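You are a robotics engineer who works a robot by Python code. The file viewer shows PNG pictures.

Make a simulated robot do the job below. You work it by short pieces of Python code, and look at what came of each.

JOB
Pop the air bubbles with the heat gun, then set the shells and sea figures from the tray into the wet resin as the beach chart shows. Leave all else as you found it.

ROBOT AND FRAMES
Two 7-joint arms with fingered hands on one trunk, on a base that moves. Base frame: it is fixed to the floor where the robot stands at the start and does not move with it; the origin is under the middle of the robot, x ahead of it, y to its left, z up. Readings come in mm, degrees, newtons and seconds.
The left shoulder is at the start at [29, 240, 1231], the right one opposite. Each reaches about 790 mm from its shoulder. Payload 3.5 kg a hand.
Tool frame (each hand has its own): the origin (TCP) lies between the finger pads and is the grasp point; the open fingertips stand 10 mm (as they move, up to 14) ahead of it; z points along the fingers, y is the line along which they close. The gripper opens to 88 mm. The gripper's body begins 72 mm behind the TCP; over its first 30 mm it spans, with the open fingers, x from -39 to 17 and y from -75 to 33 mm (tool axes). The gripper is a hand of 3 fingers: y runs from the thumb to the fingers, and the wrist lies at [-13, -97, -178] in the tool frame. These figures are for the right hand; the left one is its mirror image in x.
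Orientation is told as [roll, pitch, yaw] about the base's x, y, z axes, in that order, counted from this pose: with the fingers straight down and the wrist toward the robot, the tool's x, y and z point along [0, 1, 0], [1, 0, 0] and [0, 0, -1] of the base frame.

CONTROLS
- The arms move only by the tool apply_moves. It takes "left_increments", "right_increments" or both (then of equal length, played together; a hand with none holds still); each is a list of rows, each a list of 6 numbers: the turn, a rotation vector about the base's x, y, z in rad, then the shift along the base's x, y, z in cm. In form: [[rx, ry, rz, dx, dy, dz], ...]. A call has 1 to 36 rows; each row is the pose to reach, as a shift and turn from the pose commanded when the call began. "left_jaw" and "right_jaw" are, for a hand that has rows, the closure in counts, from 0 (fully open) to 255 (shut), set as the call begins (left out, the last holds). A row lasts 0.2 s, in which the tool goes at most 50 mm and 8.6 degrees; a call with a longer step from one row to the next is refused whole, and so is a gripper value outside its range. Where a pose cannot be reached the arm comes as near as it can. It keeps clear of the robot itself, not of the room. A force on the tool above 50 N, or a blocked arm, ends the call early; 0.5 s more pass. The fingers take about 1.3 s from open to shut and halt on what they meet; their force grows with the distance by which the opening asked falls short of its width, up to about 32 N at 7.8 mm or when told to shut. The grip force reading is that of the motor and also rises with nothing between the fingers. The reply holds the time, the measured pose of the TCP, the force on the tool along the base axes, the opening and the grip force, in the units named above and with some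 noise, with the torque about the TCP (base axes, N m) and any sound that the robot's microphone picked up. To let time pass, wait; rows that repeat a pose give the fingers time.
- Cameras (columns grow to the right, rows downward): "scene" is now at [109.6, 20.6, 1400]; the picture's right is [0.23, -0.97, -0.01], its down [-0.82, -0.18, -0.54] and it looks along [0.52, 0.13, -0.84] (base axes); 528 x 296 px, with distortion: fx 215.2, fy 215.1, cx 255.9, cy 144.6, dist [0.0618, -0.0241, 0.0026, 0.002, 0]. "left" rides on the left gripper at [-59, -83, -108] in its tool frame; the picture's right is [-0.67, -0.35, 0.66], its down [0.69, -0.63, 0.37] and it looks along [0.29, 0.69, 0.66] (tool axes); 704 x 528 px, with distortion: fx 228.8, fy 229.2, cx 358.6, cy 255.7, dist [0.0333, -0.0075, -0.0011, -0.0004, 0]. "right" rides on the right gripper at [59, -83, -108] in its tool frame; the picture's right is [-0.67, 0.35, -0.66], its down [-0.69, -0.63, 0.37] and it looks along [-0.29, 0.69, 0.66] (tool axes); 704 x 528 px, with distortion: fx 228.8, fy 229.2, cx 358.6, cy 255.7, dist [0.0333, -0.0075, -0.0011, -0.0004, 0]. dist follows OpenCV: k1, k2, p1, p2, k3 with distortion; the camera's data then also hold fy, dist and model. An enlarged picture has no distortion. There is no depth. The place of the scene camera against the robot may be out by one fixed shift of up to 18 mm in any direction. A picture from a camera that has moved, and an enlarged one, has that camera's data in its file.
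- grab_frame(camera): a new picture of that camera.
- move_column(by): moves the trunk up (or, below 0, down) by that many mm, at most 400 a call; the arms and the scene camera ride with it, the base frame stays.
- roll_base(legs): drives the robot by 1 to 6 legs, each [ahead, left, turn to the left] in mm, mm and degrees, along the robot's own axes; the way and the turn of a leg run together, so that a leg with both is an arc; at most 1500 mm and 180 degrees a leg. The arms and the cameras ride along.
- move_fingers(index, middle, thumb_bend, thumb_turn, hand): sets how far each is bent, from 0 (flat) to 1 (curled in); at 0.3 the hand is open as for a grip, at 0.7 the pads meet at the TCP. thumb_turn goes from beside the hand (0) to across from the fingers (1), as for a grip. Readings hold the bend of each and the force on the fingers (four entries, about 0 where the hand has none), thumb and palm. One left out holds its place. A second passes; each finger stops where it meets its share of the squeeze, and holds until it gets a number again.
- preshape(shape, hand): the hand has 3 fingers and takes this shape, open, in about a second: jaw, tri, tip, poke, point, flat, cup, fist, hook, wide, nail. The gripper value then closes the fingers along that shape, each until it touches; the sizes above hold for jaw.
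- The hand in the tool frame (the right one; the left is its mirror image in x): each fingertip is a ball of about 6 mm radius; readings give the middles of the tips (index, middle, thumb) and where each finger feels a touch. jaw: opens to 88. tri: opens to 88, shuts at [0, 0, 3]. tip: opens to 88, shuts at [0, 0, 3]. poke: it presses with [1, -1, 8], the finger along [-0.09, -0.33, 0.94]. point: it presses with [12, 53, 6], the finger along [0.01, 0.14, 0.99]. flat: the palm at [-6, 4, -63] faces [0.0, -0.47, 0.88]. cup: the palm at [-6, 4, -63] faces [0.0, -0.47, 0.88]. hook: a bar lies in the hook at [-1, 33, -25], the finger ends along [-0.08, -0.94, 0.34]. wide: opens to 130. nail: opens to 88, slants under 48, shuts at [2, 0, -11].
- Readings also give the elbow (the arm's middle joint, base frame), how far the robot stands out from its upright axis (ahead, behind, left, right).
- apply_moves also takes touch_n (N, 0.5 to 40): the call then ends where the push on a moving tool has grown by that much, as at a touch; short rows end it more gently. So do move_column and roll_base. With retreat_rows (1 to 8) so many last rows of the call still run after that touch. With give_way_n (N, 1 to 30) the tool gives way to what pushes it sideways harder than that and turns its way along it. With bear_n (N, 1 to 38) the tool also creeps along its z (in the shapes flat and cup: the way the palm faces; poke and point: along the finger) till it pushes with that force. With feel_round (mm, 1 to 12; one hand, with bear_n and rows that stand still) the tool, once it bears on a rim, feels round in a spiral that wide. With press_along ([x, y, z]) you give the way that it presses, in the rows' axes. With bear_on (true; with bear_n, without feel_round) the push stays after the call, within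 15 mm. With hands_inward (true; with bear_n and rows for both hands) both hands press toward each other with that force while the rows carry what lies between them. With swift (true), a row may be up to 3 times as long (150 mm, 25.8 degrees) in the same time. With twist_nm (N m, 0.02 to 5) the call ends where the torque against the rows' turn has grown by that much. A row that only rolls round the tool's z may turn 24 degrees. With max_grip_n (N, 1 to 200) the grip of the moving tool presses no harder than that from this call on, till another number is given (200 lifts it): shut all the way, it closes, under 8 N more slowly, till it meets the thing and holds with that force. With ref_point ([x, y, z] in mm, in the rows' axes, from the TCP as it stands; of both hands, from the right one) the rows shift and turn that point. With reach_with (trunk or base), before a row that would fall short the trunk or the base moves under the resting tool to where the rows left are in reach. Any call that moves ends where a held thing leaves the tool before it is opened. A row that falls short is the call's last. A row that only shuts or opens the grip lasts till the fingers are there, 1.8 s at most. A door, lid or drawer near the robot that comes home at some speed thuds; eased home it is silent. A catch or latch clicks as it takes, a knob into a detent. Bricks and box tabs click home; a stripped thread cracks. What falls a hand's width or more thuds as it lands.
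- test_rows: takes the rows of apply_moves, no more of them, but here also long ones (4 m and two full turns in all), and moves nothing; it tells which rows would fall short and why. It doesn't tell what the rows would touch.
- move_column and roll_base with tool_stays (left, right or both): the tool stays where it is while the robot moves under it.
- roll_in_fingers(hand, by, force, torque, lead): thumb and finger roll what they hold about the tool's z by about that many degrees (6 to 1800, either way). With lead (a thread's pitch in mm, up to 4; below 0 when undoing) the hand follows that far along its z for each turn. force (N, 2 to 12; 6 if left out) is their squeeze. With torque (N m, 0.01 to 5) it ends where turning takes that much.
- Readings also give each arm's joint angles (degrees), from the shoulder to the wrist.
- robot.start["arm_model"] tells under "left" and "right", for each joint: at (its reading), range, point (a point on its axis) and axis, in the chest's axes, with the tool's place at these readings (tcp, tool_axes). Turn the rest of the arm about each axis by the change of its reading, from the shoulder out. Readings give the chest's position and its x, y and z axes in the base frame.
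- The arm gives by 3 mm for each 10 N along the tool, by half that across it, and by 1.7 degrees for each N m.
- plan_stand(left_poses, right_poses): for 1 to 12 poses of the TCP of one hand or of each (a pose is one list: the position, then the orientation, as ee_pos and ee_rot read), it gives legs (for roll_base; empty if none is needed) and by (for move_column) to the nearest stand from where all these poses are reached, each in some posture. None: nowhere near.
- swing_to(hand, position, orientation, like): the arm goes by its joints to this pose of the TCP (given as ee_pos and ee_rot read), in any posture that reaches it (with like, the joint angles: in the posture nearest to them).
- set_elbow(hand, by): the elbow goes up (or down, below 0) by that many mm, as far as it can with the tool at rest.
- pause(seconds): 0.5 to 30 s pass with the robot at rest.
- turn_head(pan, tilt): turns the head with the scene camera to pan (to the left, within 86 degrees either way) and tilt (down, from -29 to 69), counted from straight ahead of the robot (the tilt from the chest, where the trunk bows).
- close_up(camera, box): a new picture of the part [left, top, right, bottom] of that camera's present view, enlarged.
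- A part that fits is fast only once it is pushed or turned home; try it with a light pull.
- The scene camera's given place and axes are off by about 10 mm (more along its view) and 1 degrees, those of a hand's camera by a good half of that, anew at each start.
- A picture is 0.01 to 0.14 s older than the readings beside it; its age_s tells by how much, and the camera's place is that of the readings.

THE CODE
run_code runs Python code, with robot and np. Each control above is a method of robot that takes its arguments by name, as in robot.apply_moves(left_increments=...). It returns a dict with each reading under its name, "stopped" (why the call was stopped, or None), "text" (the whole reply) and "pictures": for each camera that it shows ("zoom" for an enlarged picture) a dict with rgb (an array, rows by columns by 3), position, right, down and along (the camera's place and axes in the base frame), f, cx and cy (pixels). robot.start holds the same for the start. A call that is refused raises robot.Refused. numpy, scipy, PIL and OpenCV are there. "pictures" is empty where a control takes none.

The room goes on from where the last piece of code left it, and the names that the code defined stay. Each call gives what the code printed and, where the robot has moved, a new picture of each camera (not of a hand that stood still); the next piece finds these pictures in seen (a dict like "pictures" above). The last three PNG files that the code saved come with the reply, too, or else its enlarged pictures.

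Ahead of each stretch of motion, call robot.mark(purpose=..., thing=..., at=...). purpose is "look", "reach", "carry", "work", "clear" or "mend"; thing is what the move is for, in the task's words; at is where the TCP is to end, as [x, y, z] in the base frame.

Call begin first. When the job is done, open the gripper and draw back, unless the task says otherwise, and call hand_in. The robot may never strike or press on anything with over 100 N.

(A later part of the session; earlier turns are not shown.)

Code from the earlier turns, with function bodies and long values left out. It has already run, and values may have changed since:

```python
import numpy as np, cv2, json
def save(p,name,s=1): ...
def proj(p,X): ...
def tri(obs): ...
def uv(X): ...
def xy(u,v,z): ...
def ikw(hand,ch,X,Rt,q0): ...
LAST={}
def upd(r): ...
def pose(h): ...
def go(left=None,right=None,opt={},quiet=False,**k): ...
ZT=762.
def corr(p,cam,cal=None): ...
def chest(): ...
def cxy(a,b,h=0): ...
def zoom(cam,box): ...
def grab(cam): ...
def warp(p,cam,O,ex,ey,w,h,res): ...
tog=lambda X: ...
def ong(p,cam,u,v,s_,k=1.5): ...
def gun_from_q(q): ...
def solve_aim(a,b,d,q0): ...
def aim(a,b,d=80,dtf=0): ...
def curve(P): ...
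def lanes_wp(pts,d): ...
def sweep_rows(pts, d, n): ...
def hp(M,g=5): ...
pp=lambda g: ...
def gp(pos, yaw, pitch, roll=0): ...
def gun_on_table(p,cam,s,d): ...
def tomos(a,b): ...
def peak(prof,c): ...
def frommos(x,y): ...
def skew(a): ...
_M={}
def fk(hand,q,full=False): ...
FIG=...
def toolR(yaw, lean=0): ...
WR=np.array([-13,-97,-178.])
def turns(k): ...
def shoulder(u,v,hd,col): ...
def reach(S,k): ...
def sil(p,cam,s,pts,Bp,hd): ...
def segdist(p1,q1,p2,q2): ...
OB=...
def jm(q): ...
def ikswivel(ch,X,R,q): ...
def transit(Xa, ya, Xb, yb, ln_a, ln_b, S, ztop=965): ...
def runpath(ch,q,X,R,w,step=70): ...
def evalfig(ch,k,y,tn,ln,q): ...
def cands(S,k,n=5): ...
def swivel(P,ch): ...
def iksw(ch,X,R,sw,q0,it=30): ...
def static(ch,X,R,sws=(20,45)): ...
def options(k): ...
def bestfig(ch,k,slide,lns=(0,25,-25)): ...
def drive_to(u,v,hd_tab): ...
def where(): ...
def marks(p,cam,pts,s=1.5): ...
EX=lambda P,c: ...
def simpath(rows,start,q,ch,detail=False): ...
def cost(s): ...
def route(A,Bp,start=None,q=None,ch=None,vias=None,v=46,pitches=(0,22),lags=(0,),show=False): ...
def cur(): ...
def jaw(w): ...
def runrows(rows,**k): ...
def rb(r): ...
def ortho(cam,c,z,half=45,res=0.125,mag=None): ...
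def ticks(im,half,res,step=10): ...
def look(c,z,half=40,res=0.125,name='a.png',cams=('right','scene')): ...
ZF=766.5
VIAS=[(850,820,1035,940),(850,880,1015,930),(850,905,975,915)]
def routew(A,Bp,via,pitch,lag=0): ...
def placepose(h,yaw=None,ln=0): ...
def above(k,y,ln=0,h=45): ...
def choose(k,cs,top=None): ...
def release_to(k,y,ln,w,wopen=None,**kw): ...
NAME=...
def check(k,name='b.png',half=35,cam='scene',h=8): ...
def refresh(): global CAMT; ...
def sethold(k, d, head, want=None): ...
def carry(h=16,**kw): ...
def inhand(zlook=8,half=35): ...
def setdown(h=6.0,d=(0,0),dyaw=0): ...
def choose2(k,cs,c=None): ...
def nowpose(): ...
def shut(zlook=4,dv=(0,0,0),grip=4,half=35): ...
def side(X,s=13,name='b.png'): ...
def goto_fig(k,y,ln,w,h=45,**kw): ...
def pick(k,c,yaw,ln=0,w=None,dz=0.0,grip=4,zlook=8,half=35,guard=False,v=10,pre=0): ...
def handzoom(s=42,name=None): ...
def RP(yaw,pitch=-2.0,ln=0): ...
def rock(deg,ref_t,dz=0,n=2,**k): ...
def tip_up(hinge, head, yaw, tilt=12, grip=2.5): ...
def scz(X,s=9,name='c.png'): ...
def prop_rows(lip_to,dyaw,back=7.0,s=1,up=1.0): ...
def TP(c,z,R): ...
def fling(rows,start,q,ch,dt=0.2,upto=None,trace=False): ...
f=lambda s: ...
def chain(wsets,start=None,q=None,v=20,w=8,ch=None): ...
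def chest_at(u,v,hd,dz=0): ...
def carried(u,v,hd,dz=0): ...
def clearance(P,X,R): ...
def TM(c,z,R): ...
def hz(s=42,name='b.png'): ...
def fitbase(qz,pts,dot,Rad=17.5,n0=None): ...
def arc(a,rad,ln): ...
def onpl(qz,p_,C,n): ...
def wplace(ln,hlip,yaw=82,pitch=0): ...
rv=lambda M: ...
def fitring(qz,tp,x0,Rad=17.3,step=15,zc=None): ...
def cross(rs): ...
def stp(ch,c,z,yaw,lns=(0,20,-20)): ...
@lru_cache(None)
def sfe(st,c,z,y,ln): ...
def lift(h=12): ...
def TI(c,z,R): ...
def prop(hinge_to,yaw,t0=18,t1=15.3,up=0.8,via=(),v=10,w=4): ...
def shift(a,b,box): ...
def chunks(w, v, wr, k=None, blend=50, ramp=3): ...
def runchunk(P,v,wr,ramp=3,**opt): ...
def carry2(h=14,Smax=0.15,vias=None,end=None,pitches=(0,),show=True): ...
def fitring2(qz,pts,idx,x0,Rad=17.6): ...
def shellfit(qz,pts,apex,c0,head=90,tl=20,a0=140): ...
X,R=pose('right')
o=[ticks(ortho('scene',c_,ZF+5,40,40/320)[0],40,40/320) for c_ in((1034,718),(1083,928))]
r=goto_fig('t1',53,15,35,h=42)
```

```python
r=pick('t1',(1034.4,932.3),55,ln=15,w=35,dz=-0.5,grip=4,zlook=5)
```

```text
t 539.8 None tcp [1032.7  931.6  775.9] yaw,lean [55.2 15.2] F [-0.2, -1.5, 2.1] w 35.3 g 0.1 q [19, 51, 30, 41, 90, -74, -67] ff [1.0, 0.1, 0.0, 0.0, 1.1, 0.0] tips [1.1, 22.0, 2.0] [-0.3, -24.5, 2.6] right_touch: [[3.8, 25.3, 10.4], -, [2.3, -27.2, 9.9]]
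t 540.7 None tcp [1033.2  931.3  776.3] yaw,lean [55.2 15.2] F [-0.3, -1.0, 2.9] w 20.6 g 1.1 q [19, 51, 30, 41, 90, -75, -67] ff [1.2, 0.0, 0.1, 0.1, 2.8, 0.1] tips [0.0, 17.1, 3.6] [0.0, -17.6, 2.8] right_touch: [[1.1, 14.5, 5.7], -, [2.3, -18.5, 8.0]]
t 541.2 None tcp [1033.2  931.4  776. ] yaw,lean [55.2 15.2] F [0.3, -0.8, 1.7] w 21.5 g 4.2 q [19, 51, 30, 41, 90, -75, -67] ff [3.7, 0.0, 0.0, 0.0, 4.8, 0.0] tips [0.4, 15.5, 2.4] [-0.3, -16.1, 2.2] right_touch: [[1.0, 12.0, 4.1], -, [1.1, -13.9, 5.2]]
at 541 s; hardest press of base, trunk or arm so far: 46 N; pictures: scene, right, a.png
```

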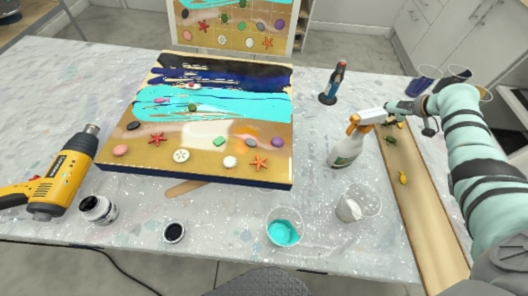

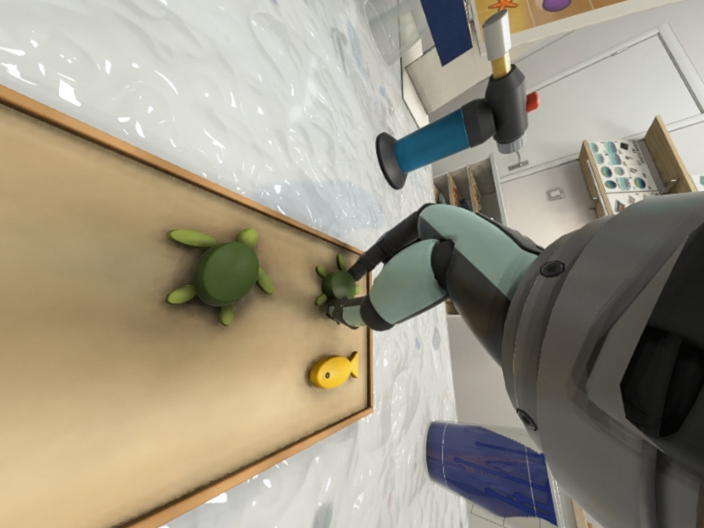

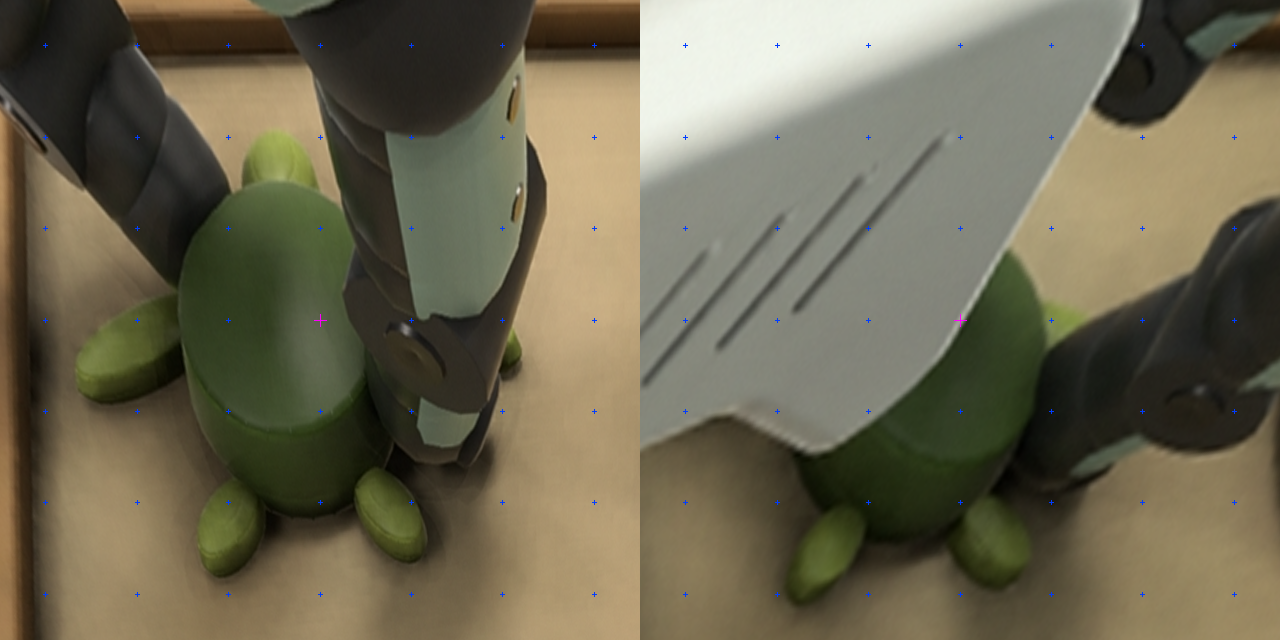

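```python
sethold('t1',(-3.2,-2.4),95.3,want=24)
ok=lift();print(ok)
hz(name='b.png')
```

```text
{'k': 't1', 'off': array([5.4, 1. , 8.4]), 'yaw': np.float64(24.299999999999997), 'ln': np.float64(15.20002207991399)}
t 542.2 None tcp [1034.   932.2  788.6] yaw,lean [55.2 15.1] F [0.5, 0.4, -0.4] w 21.2 g 4.1 q [18, 52, 30, 44, 90, -76, -64] ff [3.7, 0.0, 0.0, 0.0, 3.7, 0.0] tips [0.4, 15.5, 2.4] [-0.3, -16.1, 2.2] right_touch: [[0.5, 12.1, 4.6], -, [1.1, -11.4, 3.1]]
touch offsets [array([ 0.1, -3.4,  2.2]), array([1.4, 4.7, 0.9])]
True
at 542 s; hardest press of base, trunk or arm so far: 46 N; pictures: scene, right, b.png
```

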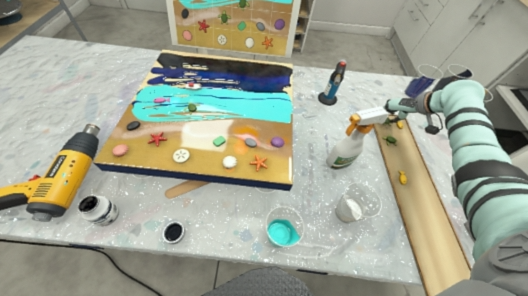

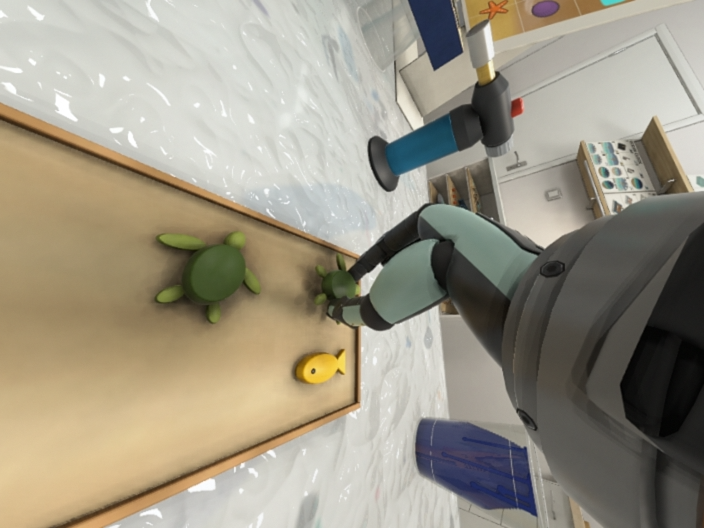

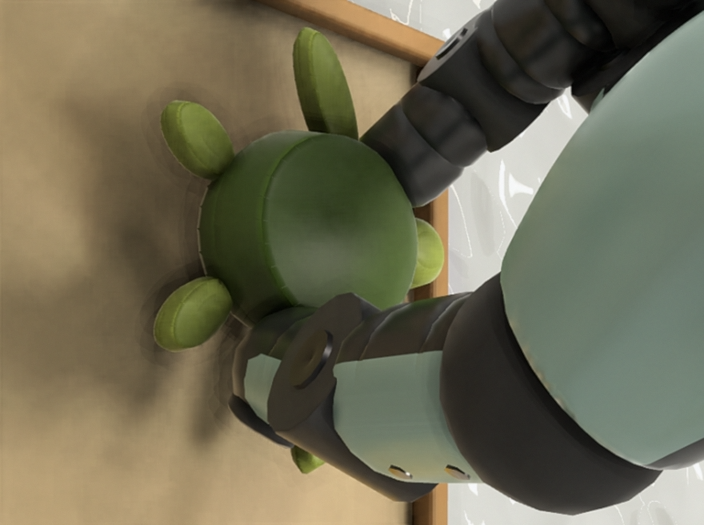

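```python
r=carry2(h=14,Smax=0.10)
inhand(zlook=5)
```

```text
(850, 905, 975, 915) 0 {'err': 0.2, 'cl': (24, 'fore', 'sprayhead'), 'jm': (30, 4), 'dq': 9, 'sw': 46, 'j6': 77, 'n': 24} [-0.154, 0.069, 0.172] v 20
{'err': 0.2, 'cl': (56, 'cam', 'sprayhead'), 'jm': (32, 4), 'dq': 6, 'sw': 56, 'j6': 77, 'n': 21} [-0.094, 0.006, 0.001]
t 546.9 None tcp [831.7 898.9 972.3] yaw,lean [40.2 14.8] F [0.1, -0.4, -0.3] w 20.9 g 4.0 q [16, 61, 12, 102, 80, -93, 21] ff [3.7, 0.1, 0.1, 0.0, 3.6, 0.0] tips [0.4, 15.5, 2.4] [-0.3, -16.1, 2.2] right_touch: [[1.1, 12.3, 3.6], -, [3.1, -10.7, 2.9]]
{'err': 0.2, 'cl': (25, 'fore', 'sprayhead'), 'jm': (30, 4), 'dq': 5, 'sw': 44, 'j6': 94, 'n': 21} [0.001, 0.033, 0.1]
t 548.8 stopped in row 8 (right hand): the held thing left the tool; the commanded pose is now the measured one tcp [732.3 873.4 969.2] yaw,lean [35.1 15.2] F [0.2, -0.1, 0.3] w 8.4 g 0.0 q [28, 56, -4, 110, 72, -104, 47] ff [0.0, 0.1, 0.0, 0.1, 0.0, 0.0] tips [0.3, 9.8, 3.2] [-0.2, -8.2, 3.3] heard: thud
predicted [729.3 872.5 959.7] target [512.2 770.6 870. ]
Traceback (most recent call last):
  File "code266", line 2, in <module>
    inhand(zlook=5)
    ~~~~~~^^^^^^^^^
  File "code90", line 30, in inhand
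    U=proj(corr(grab('left'),'left'),X)[0];s=np.clip(13000/np.linalg.norm(X-np.array(LAST['left_ee_pos'])),22,40);save(zoom('left',[U[0]-s*1.33,U[1]-s,U[0]+s*1.33,U[1]+s]),'b.png',1)
                                                                                                                       ~~~~^^^^^^^^^^^^^^^^^^^^^^^^^^^^^^^^^^^^^^^^^^^^^^^^
  File "code40", line 10, in zoom
    p=dict(robot.close_up(camera=cam,box=[int(b) for b in box])['pictures']['zoom']);p['hd']=hdg();return p
           ~~~~~~~~~~~~~~^^^^^^^^^^^^^^^^^^^^^^^^^^^^^^^^^^^^^^
Refused: -9 is not a number from 0 to 528
at 549 s; hardest press of base, trunk or arm so far: 46 N; pictures: scene, right, a.png
```

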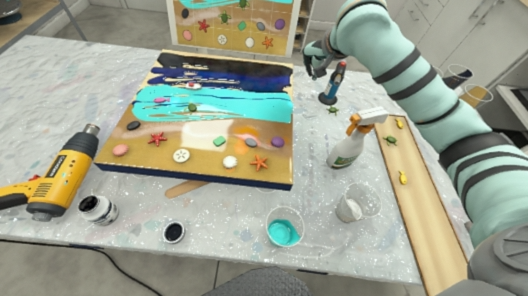

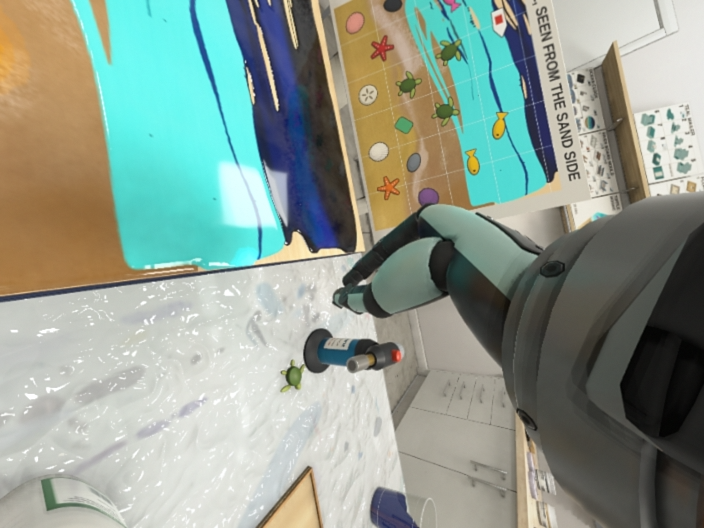

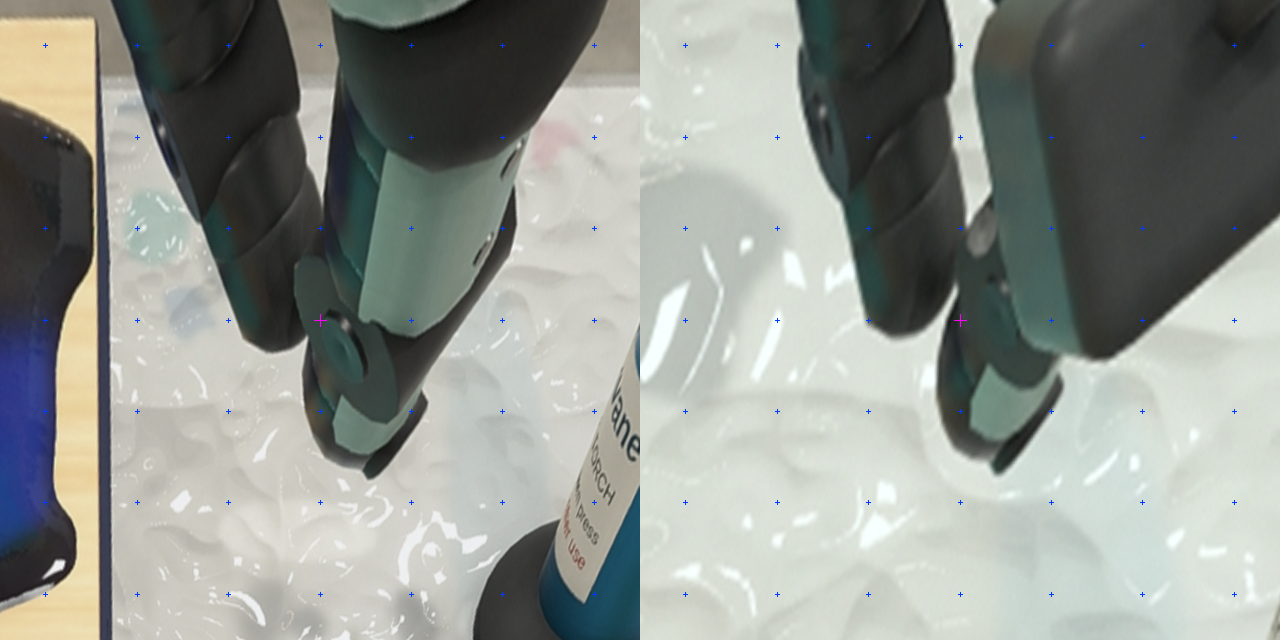

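```python
def hit(cam,px,z):
    q=corr(grab(cam),cam)
    from scipy.optimize import least_squares
    s=least_squares(lambda c:proj(q,xy(c[0],c[1],z))[0]-px,[830,950]);return s.x
print(hit('right',np.array([293,375]),ZT+6),hit('scene',np.array([332,110]),ZT+6))
c=hit('right',np.array([293,375]),ZT+6)
look(c,ZT+5,half=60,res=60/320)
```

```text
[857.1 960.2] [857.2 961.1]
at 549 s; hardest press of base, trunk or arm so far: 46 N; pictures: a.png
```

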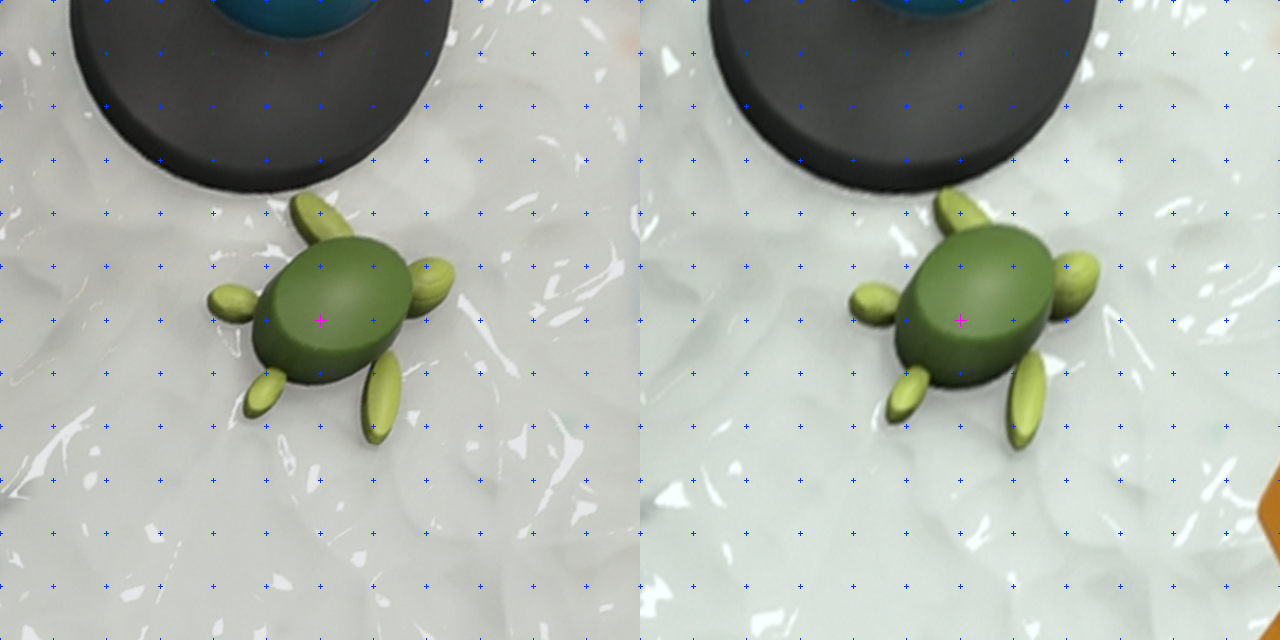

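```python
pA=zoom('right',[270,300,430,420]);pB=zoom('scene',[300,52,370,122])
save(pA,'a.png',1.3);save(pB,'b.png',1.3)
print(pA['rgb'].shape,pB['rgb'].shape,[uv(o) for o in OB[4][1:3]],uv(OB[3][1]))
```

```text
(525, 704, 3) (296, 528, 3) [array([834., 965., 889.]), array([ 856., 1045.,  890.])] [ 850. 1025.  770.]
at 549 s; hardest press of base, trunk or arm so far: 46 N; pictures: a.png, b.png
```

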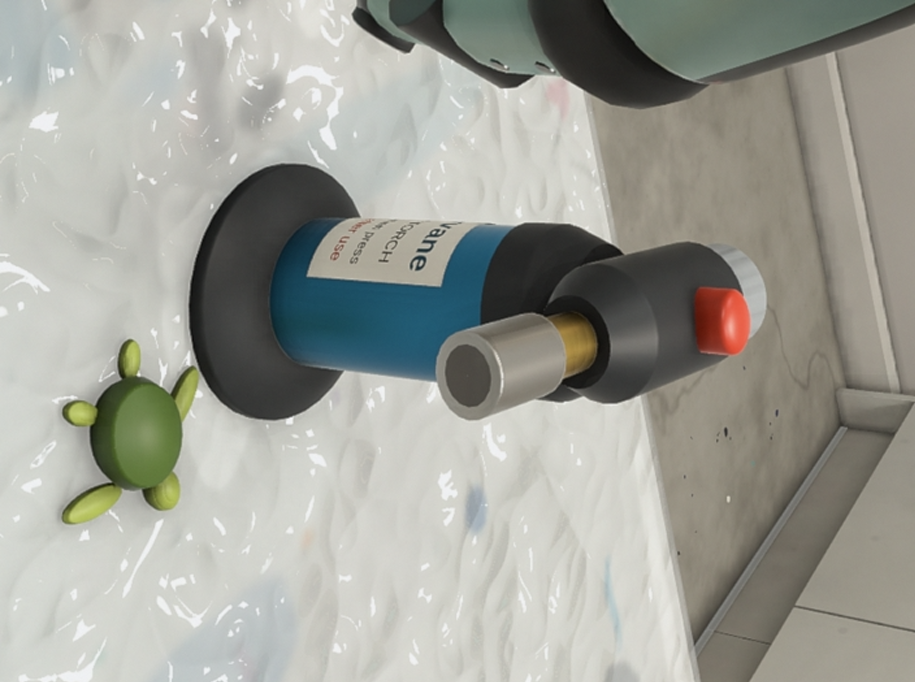

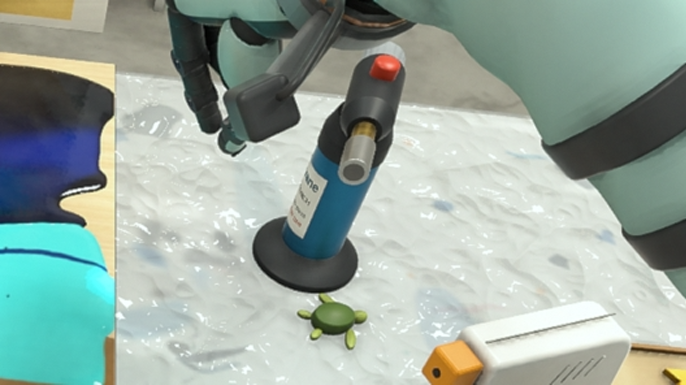

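```python
qa,qb=corr(pA,'right'),corr(pB,'scene')
for nm,a,b in(('nozzle',(468,376),(353,172)),('button',(735,322),(386,63)),('neck',(585,343),(365,128)),('rflip',(66,518),(351,348)),('head',(163,505),(366,316))):
    Xt,e=tri([(qa,a[0]/1.3,a[1]/1.3),(qb,b[0]/1.3,b[1]/1.3)]);print(nm,uv(Xt),e)
ch=chest();q0=np.array(LAST['right_joint angles'])
for y in(-40,-22,0,18,40,58,75):
    for ln in(-15,0,12,25):
        for pt in (0,15):
            Rr=RP(y,-pt,ln);Xa=xy(860,961,ZT+9.5)
            q,e,P=ikw('right',ch,Xa,Rr,q0);cl=clearance(P,Xa,Rr)
            print(y,ln,pt,'err',round(e),'cl',round(cl[0]),cl[1:],'jm',jm(q)[0].round(),jm(q)[1],end=' | ')
        print()
```

```text
nozzle [825.1 946.7 894.3] [0.5, 0.5]
button [ 848.1 1028.3  910.8] [1.1, 1.1]
neck [836.1 986.3 895.5] [0.5, 0.5]
rflip [869.8 939.8 764.7] [0.5, 0.5]
head [879.7 964.2 770.3] [1.1, 1.1]
-40 -15 0 err 0 cl -55 ('fore', 'sprayneck') jm 59.0 2 | -40 -15 15 err 0 cl -58 ('fore', 'spray') jm 52.0 2 | 
-40 0 0 err 0 cl -66 ('fore', 'sprayhead') jm 50.0 4 | -40 0 15 err 0 cl -44 ('fore', 'sprayneck') jm 56.0 4 | 
-40 12 0 err 0 cl -61 ('fore', 'sprayhead') jm 39.0 4 | -40 12 15 err 0 cl -51 ('cam', 'top') jm 47.0 4 | 
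-40 25 0 err 0 cl -45 ('cam', 'top') jm 16.0 4 | -40 25 15 err 0 cl -75 ('cam', 'top') jm 34.0 4 | 
-22 -15 0 err 0 cl -36 ('fore', 'sprayhead') jm 58.0 4 | -22 -15 15 err 0 cl -58 ('fore', 'spray') jm 55.0 2 | 
-22 0 0 err 0 cl -64 ('fore', 'sprayhead') jm 55.0 4 | -22 0 15 err 0 cl -71 ('fore', 'sprayneck') jm 59.0 2 | 
-22 12 0 err 0 cl -71 ('fore', 'sprayhead') jm 49.0 4 | -22 12 15 err 0 cl -56 ('fore', 'sprayneck') jm 58.0 4 | 
-22 25 0 err 0 cl -64 ('fore', 'sprayhead') jm 40.0 4 | -22 25 15 err 0 cl -68 ('cam', 'top') jm 52.0 4 | 
0 -15 0 err 0 cl -8 ('fore', 'sprayhead') jm 50.0 4 | 0 -15 15 err 0 cl -17 ('fore', 'spray') jm 60.0 4 | 
0 0 0 err 0 cl -39 ('fore', 'sprayhead') jm 55.0 4 | 0 0 15 err 0 cl -36 ('fore', 'spray') jm 62.0 2 | 
0 12 0 err 0 cl -63 ('fore', 'sprayhead') jm 55.0 4 | 0 12 15 err 0 cl -54 ('fore', 'sprayneck') jm 63.0 2 | 
0 25 0 err 0 cl -65 ('fore', 'sprayneck') jm 53.0 4 | 0 25 15 err 0 cl -68 ('fore', 'sprayneck') jm 62.0 4 | 
18 -15 0 err 0 cl -3 ('fing', 'torch') jm 38.0 4 | 18 -15 15 err 0 cl 3 ('cam', 'spray') jm 49.0 4 | 
18 0 0 err 0 cl -18 ('fore', 'sprayhead') jm 50.0 4 | 18 0 15 err 0 cl -5 ('cam', 'spray') jm 57.0 4 | 
18 12 0 err 0 cl -41 ('fore', 'sprayhead') jm 56.0 4 | 18 12 15 err 0 cl -24 ('fore', 'spray') jm 62.0 4 | 
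18 25 0 err 0 cl -59 ('fore', 'sprayhead') jm 59.0 4 | 18 25 15 err 0 cl -48 ('fore', 'spray') jm 65.0 4 | 
40 -15 0 err 2 cl -8 ('fing', 'torch') jm -1.0 4 | 40 -15 15 err 0 cl 6 ('fing', 'torch') jm 21.0 4 | 
40 0 0 err 0 cl -5 ('palm', 'torchhead') jm 38.0 4 | 40 0 15 err 0 cl 6 ('cam', 'spray') jm 42.0 4 | 
40 12 0 err 0 cl -13 ('fore', 'sprayhead') jm 50.0 4 | 40 12 15 err 0 cl -12 ('cam', 'spray') jm 52.0 4 | 
40 25 0 err 0 cl -34 ('fore', 'sprayhead') jm 59.0 4 | 40 25 15 err 0 cl -26 ('cam', 'spray') jm 59.0 4 | 
58 -15 0 err 31 cl -10 ('palm', 'torch') jm -3.0 4 | 58 -15 15 err 30 cl 5 ('fing', 'torch') jm 8.0 4 | 
58 0 0 err 0 cl -6 ('palm', 'torchhead') jm 18.0 4 | 58 0 15 err 0 cl 8 ('palm', 'torchhead') jm 15.0 4 | 
58 12 0 err 0 cl -6 ('palm', 'torchhead') jm 40.0 4 | 58 12 15 err 0 cl 7 ('palm', 'torchhead') jm 36.0 4 | 
58 25 0 err 0 cl -7 ('fore', 'sprayhead') jm 54.0 4 | 58 25 15 err 0 cl 10 ('cam', 'spray') jm 48.0 4 | 
75 -15 0 err 54 cl -15 ('palm', 'torch') jm 8.0 4 | 75 -15 15 err 58 cl -1 ('palm', 'torch') jm 11.0 4 | 
75 0 0 err 18 cl -6 ('palm', 'torchhead') jm 8.0 4 | 75 0 15 err 31 cl 7 ('fore', 'sprayhead') jm -6.0 4 | 
75 12 0 err 0 cl -4 ('palm', 'torchhead') jm 25.0 4 | 75 12 15 err 3 cl 5 ('fore', 'sprayhead') jm -1.0 4 | 
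75 25 0 err 0 cl 5 ('palm', 'torchhead') jm 44.0 4 | 75 25 15 err 0 cl 17 ('palm', 'torchhead') jm 29.0 4 |
at 549 s; hardest press of base, trunk or arm so far: 46 N; pictures: none, as the robot has not moved
```

```python
OB[3]=('torch',xy(847,1022,770),xy(847,1022,880),21)
OB[4]=('torchhead',xy(838,995,895),xy(852,1050,895),17)
OB.append(('nozzle',xy(825.5,949,894.5),xy(838,995,895),10))
for y in(0,20,40,60):
    print('yaw',y)
    for vv in(960,930,900,870):
        row=[]
        for uu in(750,770,790,810,900,930,950,970):
            Rr=toolR(y,0);Xa=xy(uu,vv,ZT+3)
            q,e,P=ikw('right',ch,Xa,Rr,q0);cl=clearance(P,Xa,Rr)
            row.append('%4d%s/%s%3d'%(cl[0],cl[1][:2],cl[2][:3],jm(q)[0] if e<2 else -99))
        print(vv,' '.join(row))
```

```text
yaw 0
960  -59fo/spr 53  -59fo/spr 54  -68fo/spr 54  -59fo/spr 54   -9fo/spr 51   12fo/spr 48   27fo/spr 46   41fo/spr 44
930  -52fo/spr 59  -52fo/spr 61  -65fo/spr 62  -64fo/spr 63   -9fo/spr 61    7ca/spr 59   12ca/spr 57   21ca/spr 55
900  -47fo/spr 59  -48fo/spr 59  -56fo/spr 58  -71fo/spr 58  -19ca/spr 61  -21ca/spr 63  -14ca/spr 65   -2ca/spr 64
870  -39fo/spr 52  -46fo/spr 51  -47fo/spr 51  -59fo/spr 51  -44ca/spr 53  -48ca/spr 55  -35ca/spr 57  -18ca/spr 59
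yaw 20
960  -63fo/spr 50  -63fo/spr 51  -62fo/spr 51  -51fo/spr 50   12fo/spr 44   32ca/spr 40   42ca/spr 37   55ca/spr 33
930  -63fo/spr 61  -66fo/spr 61  -56fo/spr 61  -49fo/spr 61   -6ca/spr 55    6ca/spr 52   20ca/spr 49   35ca/spr 46
900  -55fo/spr 61  -70fo/spr 61  -58fo/spr 61  -50fo/spr 61  -33ca/spr 65  -13ca/spr 62    2ca/spr 59   20ca/spr 57
870  -48fo/spr 53  -58fo/spr 53  -69fo/spr 53  -53fo/spr 53  -52ca/spr 58  -24ca/spr 61   -5ca/spr 63   14ca/spr 63
yaw 40
960  -69fo/spr 42  -63fo/spr 42  -50fo/spr 41  -36fo/spr 40   16fi/tor 30   36fo/spr 24   45fo/spr 17   49fo/spr  6
930  -62fo/spr 54  -57fo/spr 54  -44fo/spr 53  -30fo/spr 53   12ca/spr 45   35ca/spr 40   52ca/spr 36   67wr/top 32
900  -61fo/spr 64  -55fo/spr 64  -45fo/spr 63  -31fo/spr 63   -5ca/spr 56   21ca/spr 52   40ca/spr 49   59ca/spr 45
870  -70fo/spr 58  -55fo/spr 59  -48fo/spr 59  -43ca/spr 60  -16ca/spr 65   13ca/spr 61   32ca/spr 59   52ca/spr 55
yaw 60
960  -52fo/spr 26  -51fo/spr 25  -43fo/spr 24  -33fo/spr 22   15fo/spr-99   29fo/spr-99   39fo/spr-99   49fo/spr-99
930  -64fo/spr 42  -50fo/spr 42  -37fo/spr 41  -23fo/spr 40   32fo/spr 27   46fo/spr 19   51fo/spr 10   57fo/spr-99
900  -58fo/spr 54  -45fo/spr 54  -31fo/spr 53  -28ca/spr 52   32ca/spr 43   59ca/spr 37   67wr/top 33   67wr/top 28
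870  -56fo/spr 64  -46fo/spr 64  -54ca/spr 63  -54ca/spr 62   20ca/spr 54   49ca/spr 50   67wr/top 46   67wr/top 42
at 549 s; hardest press of base, trunk or arm so far: 46 N; pictures: none, as the robot has not moved
```

```python
res=[]
for y in(30,40,50,58,66,75):
    for ln in(15,25,32,40):
        for pt in (0,8,15,25,32):
            for mode,c in(('cage',(858.5,961.5)),('closed',(838,974))):
                if mode=='cage' and (pt>0 or not 45<y<70):continue
                Rr=RP(y,-pt,ln);Xa=xy(c[0],c[1],ZT+9)-Rr@np.array([0,0,3.])
                q,e,P=ikw('right',ch,Xa,Rr,q0);cl=clearance(P,Xa,Rr)
                res.append((round(min(cl[0],jm(q)[0]*1.5)-e),mode,y,ln,pt,round(cl[0]),cl[1:],round(jm(q)[0]),round(swivel(P,ch))))
res.sort(key=lambda t:-t[0])
for t in res[:12]:print(t)
for t in res:
    if t[1]=='cage':print(t)
print(LAST['right_elbow'],uv(LAST['right_elbow']),swivel(ikw('right',ch,*pose('right'),q0)[2],ch))
for o in OB[:3]:print(o[0],uv(o[1]),uv(o[2]),o[3])
```

```text
(16, 'closed', 58, 15, 25, 16, ('fing', 'torch'), 30, 44)
(12, 'closed', 66, 25, 15, 12, ('palm', 'nozzle'), 39, 52)
(12, 'closed', 66, 32, 15, 12, ('cam', 'top'), 45, 59)
(12, 'closed', 75, 32, 15, 12, ('cam', 'top'), 35, 50)
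(9, 'closed', 75, 25, 15, 9, ('fore', 'sprayhead'), 27, 46)
(8, 'closed', 75, 32, 8, 8, ('fore', 'sprayhead'), 42, 57)
(8, 'closed', 75, 40, 8, 8, ('cam', 'top'), 48, 66)
(7, 'closed', 58, 15, 15, 7, ('fore', 'sprayhead'), 37, 49)
(5, 'closed', 50, 15, 25, 5, ('cam', 'spray'), 41, 51)
(5, 'closed', 58, 25, 15, 5, ('cam', 'spray'), 47, 61)
(4, 'closed', 58, 25, 25, 4, ('cam', 'top'), 39, 51)
(4, 'closed', 66, 15, 15, 4, ('fore', 'sprayhead'), 27, 44)
(2, 'cage', 66, 15, 0, 2, ('fore', 'sprayhead'), 40, 52)
(1, 'cage', 66, 25, 0, 1, ('fore', 'sprayhead'), 51, 60)
(-1, 'cage', 58, 15, 0, -1, ('fore', 'sprayhead'), 45, 54)
(-3, 'cage', 66, 32, 0, -3, ('fore', 'sprayhead'), 56, 68)
(-8, 'cage', 50, 15, 0, -8, ('fore', 'sprayhead'), 49, 56)
(-9, 'cage', 58, 25, 0, -9, ('fore', 'sprayhead'), 54, 62)
(-11, 'cage', 66, 40, 0, -11, ('cam', 'spray'), 61, 77)
(-17, 'cage', 58, 32, 0, -17, ('cam', 'spray'), 59, 67)
(-20, 'cage', 50, 25, 0, -20, ('fore', 'sprayhead'), 57, 62)
(-26, 'cage', 58, 40, 0, -26, ('cam', 'spray'), 63, 70)
(-29, 'cage', 50, 32, 0, -29, ('fore', 'sprayhead'), 61, 64)
(-32, 'cage', 50, 40, 0, -32, ('fore', 'sprayhead'), 64, 65)
[820.3, -805.6, 1030.1] [ 970.6  616.4 1030.1] 54.3223330791602
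sprayhead [820. 731. 966.] [870. 756. 964.] 21
spray [853. 748. 770.] [853. 748. 880.] 46
sprayneck [853. 748. 880.] [853. 748. 950.] 22
at 549 s; hardest press of base, trunk or arm so far: 46 N; pictures: none, as the robot has not moved
```

```python
def ev(st,X,y,ln,sws=(25,40,55,70),pt=0):
    ch=chest_at(*st);Rr=RP(y,-pt,ln);best=None
    S=ch[0]+ch[1]@_M['right'][1][1];dist=np.linalg.norm(X+Rr@WR-S)
    if dist>585:return (-99,'reach%d'%dist)
    for sw in sws:
        q,e,P=iksw(ch,X,Rr,sw,[35,15,-15,95,50,-100,50]);c=clearance(P,X,Rr);m=jm(q)
        s=min(c[0],m[0]*2)-e
        if best is None or s>best[0]:best=(round(s),sw,round(c[0]),c[1][:4],c[2][:6],round(m[0]),m[1])
    return best
for st in[(720,235,28),(780,233,26),(840,231,24)]:
    print(st)
    for y,ln in((58,0),(58,10),(58,18),(58,25),(66,15)):
        print('  t1',y,ln,ev(st,xy(859,961,ZT+4),y,ln),' place',ev(st,cxy(268.6,168.8,8),y+46,ln))
    for y,ln in((131,0),(131,10),(131,20),(31,0),(-9,0)):
        print('  t2',y,ln,ev(st,xy(1034,853,ZF+4),y,ln),' place',ev(st,cxy(199,113.6,8),y-81,ln))
```

```text
(720, 235, 28)
  t1 58 0 (3, 25, 3, 'palm', 'torch', 23, 4)  place (34, 70, 34, 'fore', 'sprayh', 55, 5)
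  t1 58 10 (13, 40, 13, 'palm', 'torch', 40, 4)  place (28, 25, 29, 'fore', 'sprayh', 38, 2)
  t1 58 18 (6, 40, 6, 'cam', 'spray', 48, 4)  place (23, 70, 23, 'fore', 'sprayh', 59, 4)
  t1 58 25 (-6, 70, -6, 'cam', 'spray', 54, 4)  place (20, 70, 20, 'fore', 'sprayh', 54, 4)
  t1 66 15 (14, 40, 15, 'palm', 'nozzle', 41, 4)  place (27, 25, 27, 'fore', 'sprayh', 38, 2)
  t2 131 0 (-99, 'reach615')  place (56, 40, 56, 'uppe', 'sprayh', 36, 2)
  t2 131 10 (-99, 'reach601')  place (66, 40, 66, 'uppe', 'cup', 33, 2)
  t2 131 20 (-99, 'reach591')  place (63, 70, 63, 'uppe', 'sprayh', 41, 2)
  t2 31 0 (72, 55, 72, 'wris', 'top', 65, 4)  place (-99, 'reach600')
  t2 -9 0 (27, 55, 27, 'cam', 'spray', 53, 4)  place (-99, 'reach654')
(780, 233, 26)
  t1 58 0 (-99, 'reach589')  place (56, 70, 56, 'fore', 'sprayh', 33, 4)
  t1 58 10 (13, 25, 13, 'palm', 'torch', 36, 4)  place (42, 70, 42, 'fore', 'sprayh', 48, 2)
  t1 58 18 (6, 25, 6, 'cam', 'spray', 44, 4)  place (35, 25, 36, 'fore', 'sprayh', 31, 2)
  t1 58 25 (-6, 25, -6, 'cam', 'spray', 49, 2)  place (35, 25, 36, 'uppe', 'cup', 31, 2)
  t1 66 15 (14, 70, 15, 'palm', 'nozzle', 37, 4)  place (40, 70, 40, 'fore', 'sprayh', 48, 2)
  t2 131 0 (-99, 'reach605')  place (70, 70, 77, 'uppe', 'sprayh', 35, 2)
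  t2 131 10 (-99, 'reach589')  place (62, 70, 80, 'cam', 'top', 31, 2)
  t2 131 20 (52, 70, 53, 'cam', 'top', 27, 4)  place (53, 70, 65, 'cam', 'top', 27, 2)
  t2 31 0 (72, 70, 72, 'wris', 'top', 60, 4)  place (-99, 'reach661')
  t2 -9 0 (27, 70, 27, 'cam', 'spray', 51, 4)  place (-99, 'reach714')
(840, 231, 24)
  t1 58 0 (-99, 'reach603')  place (-99, 'reach627')
  t1 58 10 (13, 25, 13, 'palm', 'torch', 25, 4)  place (-99, 'reach601')
  t1 58 18 (6, 25, 6, 'cam', 'spray', 35, 4)  place (60, 70, 61, 'fore', 'sprayh', 30, 4)
  t1 58 25 (-6, 55, -6, 'cam', 'spray', 41, 4)  place (51, 70, 52, 'fore', 'sprayh', 36, 2)
  t1 66 15 (14, 70, 15, 'palm', 'nozzle', 28, 4)  place (-99, 'reach598')
  t2 131 0 (-99, 'reach603')  place (-99, 'reach601')
  t2 131 10 (42, 25, 68, 'cam', 'top', 21, 4)  place (-99, 'reach607')
  t2 131 20 (53, 55, 53, 'cam', 'top', 32, 4)  place (-99, 'reach616')
  t2 31 0 (55, 70, 55, 'fore', 'towel', 58, 4)  place (-99, 'reach724')
  t2 -9 0 (27, 70, 27, 'cam', 'spray', 51, 4)  place (-99, 'reach776')
at 549 s; hardest press of base, trunk or arm so far: 46 N; pictures: none, as the robot has not moved
```

```python
for st in[(648,235,29.7),(690,235,29),(770,233,27)]:
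    print(st)
    for y,ln in((58,5),(58,10),(62,10),(62,14),(66,10)):
        print('  t1',y,ln,ev(st,xy(859,961,ZT+4),y,ln,sws=(25,40,55,70,85)),' place',ev(st,cxy(268.6,168.8,8),y+46,ln))
    for y,ln in((131,10),(131,20),(31,0),(31,-10),(36,0)):
        print('  t2',y,ln,ev(st,xy(1034,853,ZF+4),y,ln),' place',ev(st,cxy(199,113.6,8),y-81,ln))
    for y,ln in((-89,0),(-89,-10),(-89,-20)):
        print('  ya',y,ln,ev(st,xy(1083,926,ZF+6),y,ln),' place',ev(st,cxy(379,198,8),y+89,ln))
    for y,ln in((-100,0),(-100,-10),(-100,-20),(-90,-15)):
        print('  yb',y,ln,ev(st,xy(1033.5,712,ZF+6),y,ln),' place',ev(st,cxy(328.6,248.4,8),y+81,ln))
```

```text
(648, 235, 29.7)
  t1 58 5 (8, 85, 8, 'palm', 'torch', 29, 4)  place (29, 25, 29, 'uppe', 'cup', 44, 2)
  t1 58 10 (12, 85, 13, 'palm', 'torch', 37, 4)  place (21, 70, 21, 'fore', 'sprayh', 52, 4)
  t1 62 10 (13, 85, 13, 'palm', 'torch', 34, 4)  place (22, 25, 23, 'uppe', 'cup', 44, 2)
  t1 62 14 (13, 85, 14, 'palm', 'nozzle', 40, 4)  place (20, 70, 20, 'fore', 'sprayh', 50, 4)
  t1 66 10 (13, 85, 14, 'palm', 'torch', 30, 4)  place (26, 25, 27, 'uppe', 'cup', 44, 2)
  t2 131 10 (-99, 'reach628')  place (46, 40, 46, 'uppe', 'cup', 43, 4)
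  t2 131 20 (-99, 'reach621')  place (53, 40, 53, 'uppe', 'cupT', 41, 2)
  t2 31 0 (72, 70, 72, 'wris', 'top', 56, 4)  place (-141, 70, 84, 'wris', 'top', 1, 6)
  t2 31 -10 (68, 70, 68, 'wris', 'top', 43, 4)  place (-148, 25, 29, 'uppe', 'cupT', 1, 6)
  t2 36 0 (72, 55, 72, 'wris', 'top', 53, 4)  place (-120, 70, 84, 'wris', 'top', 1, 7)
  ya -89 0 (-99, 'reach585')  place (28, 70, 28, 'fore', 'sprayh', 33, 4)
  ya -89 -10 (48, 70, 48, 'fore', 'sprayh', 36, 4)  place (27, 70, 27, 'fore', 'sprayh', 30, 4)
  ya -89 -20 (54, 70, 54, 'fore', 'sprayh', 30, 7)  place (23, 70, 23, 'fore', 'sprayh', 28, 4)
  yb -100 0 (7, 25, 7, 'fore', 'sprayh', 19, 6)  place (44, 25, 44, 'uppe', 'cup', 35, 6)
  yb -100 -10 (21, 40, 21, 'cam', 'spray', 12, 7)  place (29, 40, 29, 'fore', 'sprayh', 45, 6)
  yb -100 -20 (16, 40, 16, 'cam', 'spray', 15, 7)  place (17, 70, 17, 'fore', 'sprayh', 34, 7)
  yb -90 -15 (11, 40, 11, 'cam', 'spray', 30, 7)  place (19, 40, 20, 'uppe', 'cup', 45, 4)
(690, 235, 29)
  t1 58 5 (8, 55, 8, 'palm', 'torch', 32, 4)  place (28, 25, 29, 'fore', 'sprayh', 41, 2)
  t1 58 10 (13, 85, 13, 'palm', 'torch', 40, 4)  place (26, 25, 27, 'uppe', 'cup', 41, 2)
  t1 62 10 (13, 70, 13, 'palm', 'torch', 37, 4)  place (29, 25, 29, 'fore', 'sprayh', 41, 2)
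  t1 62 14 (14, 70, 14, 'palm', 'nozzle', 42, 4)  place (22, 70, 22, 'fore', 'sprayh', 57, 4)
  t1 66 10 (14, 55, 14, 'palm', 'torch', 33, 4)  place (27, 25, 28, 'fore', 'sprayh', 41, 2)
  t2 131 10 (-99, 'reach611')  place (56, 40, 56, 'uppe', 'cup', 38, 2)
  t2 131 20 (-99, 'reach602')  place (64, 40, 64, 'uppe', 'cup', 35, 2)
  t2 31 0 (72, 70, 72, 'wris', 'top', 60, 1)  place (-46, 25, 84, 'wris', 'top', 1, 7)
  t2 31 -10 (68, 70, 68, 'wris', 'top', 53, 4)  place (-55, 25, 66, 'uppe', 'cupT', 1, 7)
  t2 36 0 (72, 70, 72, 'wris', 'top', 60, 4)  place (-25, 25, 84, 'wris', 'top', 1, 7)
  ya -89 0 (51, 70, 52, 'fore', 'sprayh', 26, 4)  place (25, 70, 25, 'fore', 'sprayh', 39, 4)
  ya -89 -10 (59, 70, 62, 'fore', 'sprayh', 30, 7)  place (23, 70, 23, 'fore', 'sprayh', 35, 4)
  ya -89 -20 (58, 55, 60, 'fore', 'sprayh', 29, 7)  place (19, 40, 19, 'fore', 'sprayh', 33, 4)
  yb -100 0 (7, 25, 7, 'fore', 'sprayh', 6, 6)  place (53, 25, 53, 'uppe', 'cup', 36, 2)
  yb -100 -10 (21, 25, 21, 'cam', 'spray', 15, 7)  place (26, 25, 26, 'uppe', 'cup', 38, 2)
  yb -100 -20 (16, 25, 16, 'cam', 'spray', 19, 7)  place (20, 40, 21, 'fore', 'sprayh', 50, 2)
  yb -90 -15 (11, 40, 11, 'cam', 'spray', 18, 7)  place (19, 70, 19, 'fore', 'sprayh', 47, 7)
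(770, 233, 27)
  t1 58 5 (8, 55, 8, 'palm', 'torch', 31, 4)  place (42, 70, 43, 'fore', 'sprayh', 47, 4)
  t1 58 10 (13, 25, 13, 'palm', 'torch', 38, 4)  place (37, 70, 38, 'fore', 'sprayh', 51, 2)
  t1 62 10 (13, 85, 13, 'palm', 'torch', 35, 4)  place (40, 70, 40, 'fore', 'sprayh', 50, 4)
  t1 62 14 (14, 40, 14, 'palm', 'nozzle', 40, 4)  place (34, 70, 35, 'fore', 'sprayh', 52, 2)
  t1 66 10 (14, 25, 14, 'palm', 'torch', 32, 4)  place (41, 70, 41, 'fore', 'sprayh', 48, 4)
  t2 131 10 (-99, 'reach589')  place (69, 70, 78, 'uppe', 'sprayh', 35, 2)
  t2 131 20 (50, 40, 53, 'cam', 'top', 25, 4)  place (60, 70, 65, 'cam', 'top', 30, 2)
  t2 31 0 (72, 70, 72, 'wris', 'top', 60, 4)  place (-99, 'reach649')
  t2 31 -10 (65, 55, 65, 'fore', 'box', 64, 4)  place (-99, 'reach623')
  t2 36 0 (72, 70, 72, 'wris', 'top', 63, 4)  place (-99, 'reach641')
  ya -89 0 (58, 55, 70, 'fore', 'sprayh', 29, 4)  place (32, 70, 32, 'fore', 'sprayh', 50, 7)
  ya -89 -10 (59, 25, 59, 'fore', 'sprayh', 37, 7)  place (24, 70, 25, 'fore', 'sprayh', 50, 7)
  ya -89 -20 (61, 25, 61, 'fore', 'sprayh', 34, 7)  place (16, 70, 16, 'fore', 'sprayh', 46, 4)
  yb -100 0 (-164, 55, 25, 'fore', 'sprayh', 1, 6)  place (67, 70, 68, 'fore', 'sprayh', 41, 4)
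  yb -100 -10 (-57, 25, 21, 'cam', 'spray', 1, 6)  place (53, 25, 53, 'fore', 'sprayh', 29, 2)
  yb -100 -20 (-28, 25, 16, 'cam', 'spray', 1, 7)  place (36, 25, 36, 'uppe', 'cup', 31, 2)
  yb -90 -15 (11, 25, 11, 'cam', 'spray', 9, 7)  place (35, 25, 36, 'fore', 'sprayh', 32, 2)
at 549 s; hardest press of base, trunk or arm so far: 46 N; pictures: none, as the robot has not moved
```

```python
X,R=pose('right');ch0=chest();Xc=ch0[1].T@(X-ch0[0]);Rc=ch0[1].T@R
for t in np.linspace(0,1,6):
    c_=chest_at(648+t*127,235-2*t,29.7-2.7*t);Xs=c_[0]+c_[1]@Xc;Rs=c_[1]@Rc
    q,e,P=ikw('right',c_,Xs,Rs,q0);print(uv(Xs),clearance(P,Xs,Rs))
robot.mark(purpose='mend',thing='turtle',at=[float(x) for x in xy(877,944,ZT+12)])
r=upd(robot.roll_base(legs=drive_to(775,233,27)));rb(r);print(where())
r=upd(robot.preshape(shape='nail',hand='right'));rb(r);print(r['right_fingertips'])
look((858.5,961.5),ZT+5,half=60,res=60/320)
```

```text
[732.7 873.7 969.2] (np.float64(60.1822931743981), 'fore', 'sprayhead')
[764.1 872.5 969.2] (np.float64(67.67774761180581), 'fore', 'sprayhead')
[795.5 871.2 969.2] (np.float64(59.15738683655779), 'cam', 'sprayhead')
[826.9 869.9 969.2] (np.float64(49.52090509694699), 'cam', 'sprayhead')
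[858.3 868.5 969.2] (np.float64(47.42699439428627), 'cam', 'sprayhead')
[889.7 867.  969.2] (np.float64(48.17653933848581), 'cam', 'sprayhead')
t 550.9 None tcp [889.8 865.4 968.1] yaw,lean [32.4 15.2] F [-0.7, 0.0, -0.5] w 0.2 g 3.9 q [28, 56, -4, 110, 72, -104, 46] ff [0.1, 0.0, 0.0, 0.0, 0.1, 0.0] tips [0.9, 4.3, 4.0] [-0.3, -2.7, 3.5]
(array([770., 230.]), 27.4)
t 552.0 None tcp [889.3 865.1 968.3] yaw,lean [32.4 15.2] F [-0.8, 0.5, 0.1] w 78.8 g 0.0 q [28, 56, -4, 110, 72, -104, 46] ff [0.0, 0.0, 0.0, 0.0, 0.0, 0.0] tips [0.3, 44.9, 3.3] [-0.6, -47.3, 1.5]
[[0.3, 44.9, 3.3], [-8.7, -3.7, -40.5], [-0.6, -47.3, 1.5]]
at 553 s; hardest press of base, trunk or arm so far: 46 N; pictures: scene, right, left, a.png
```

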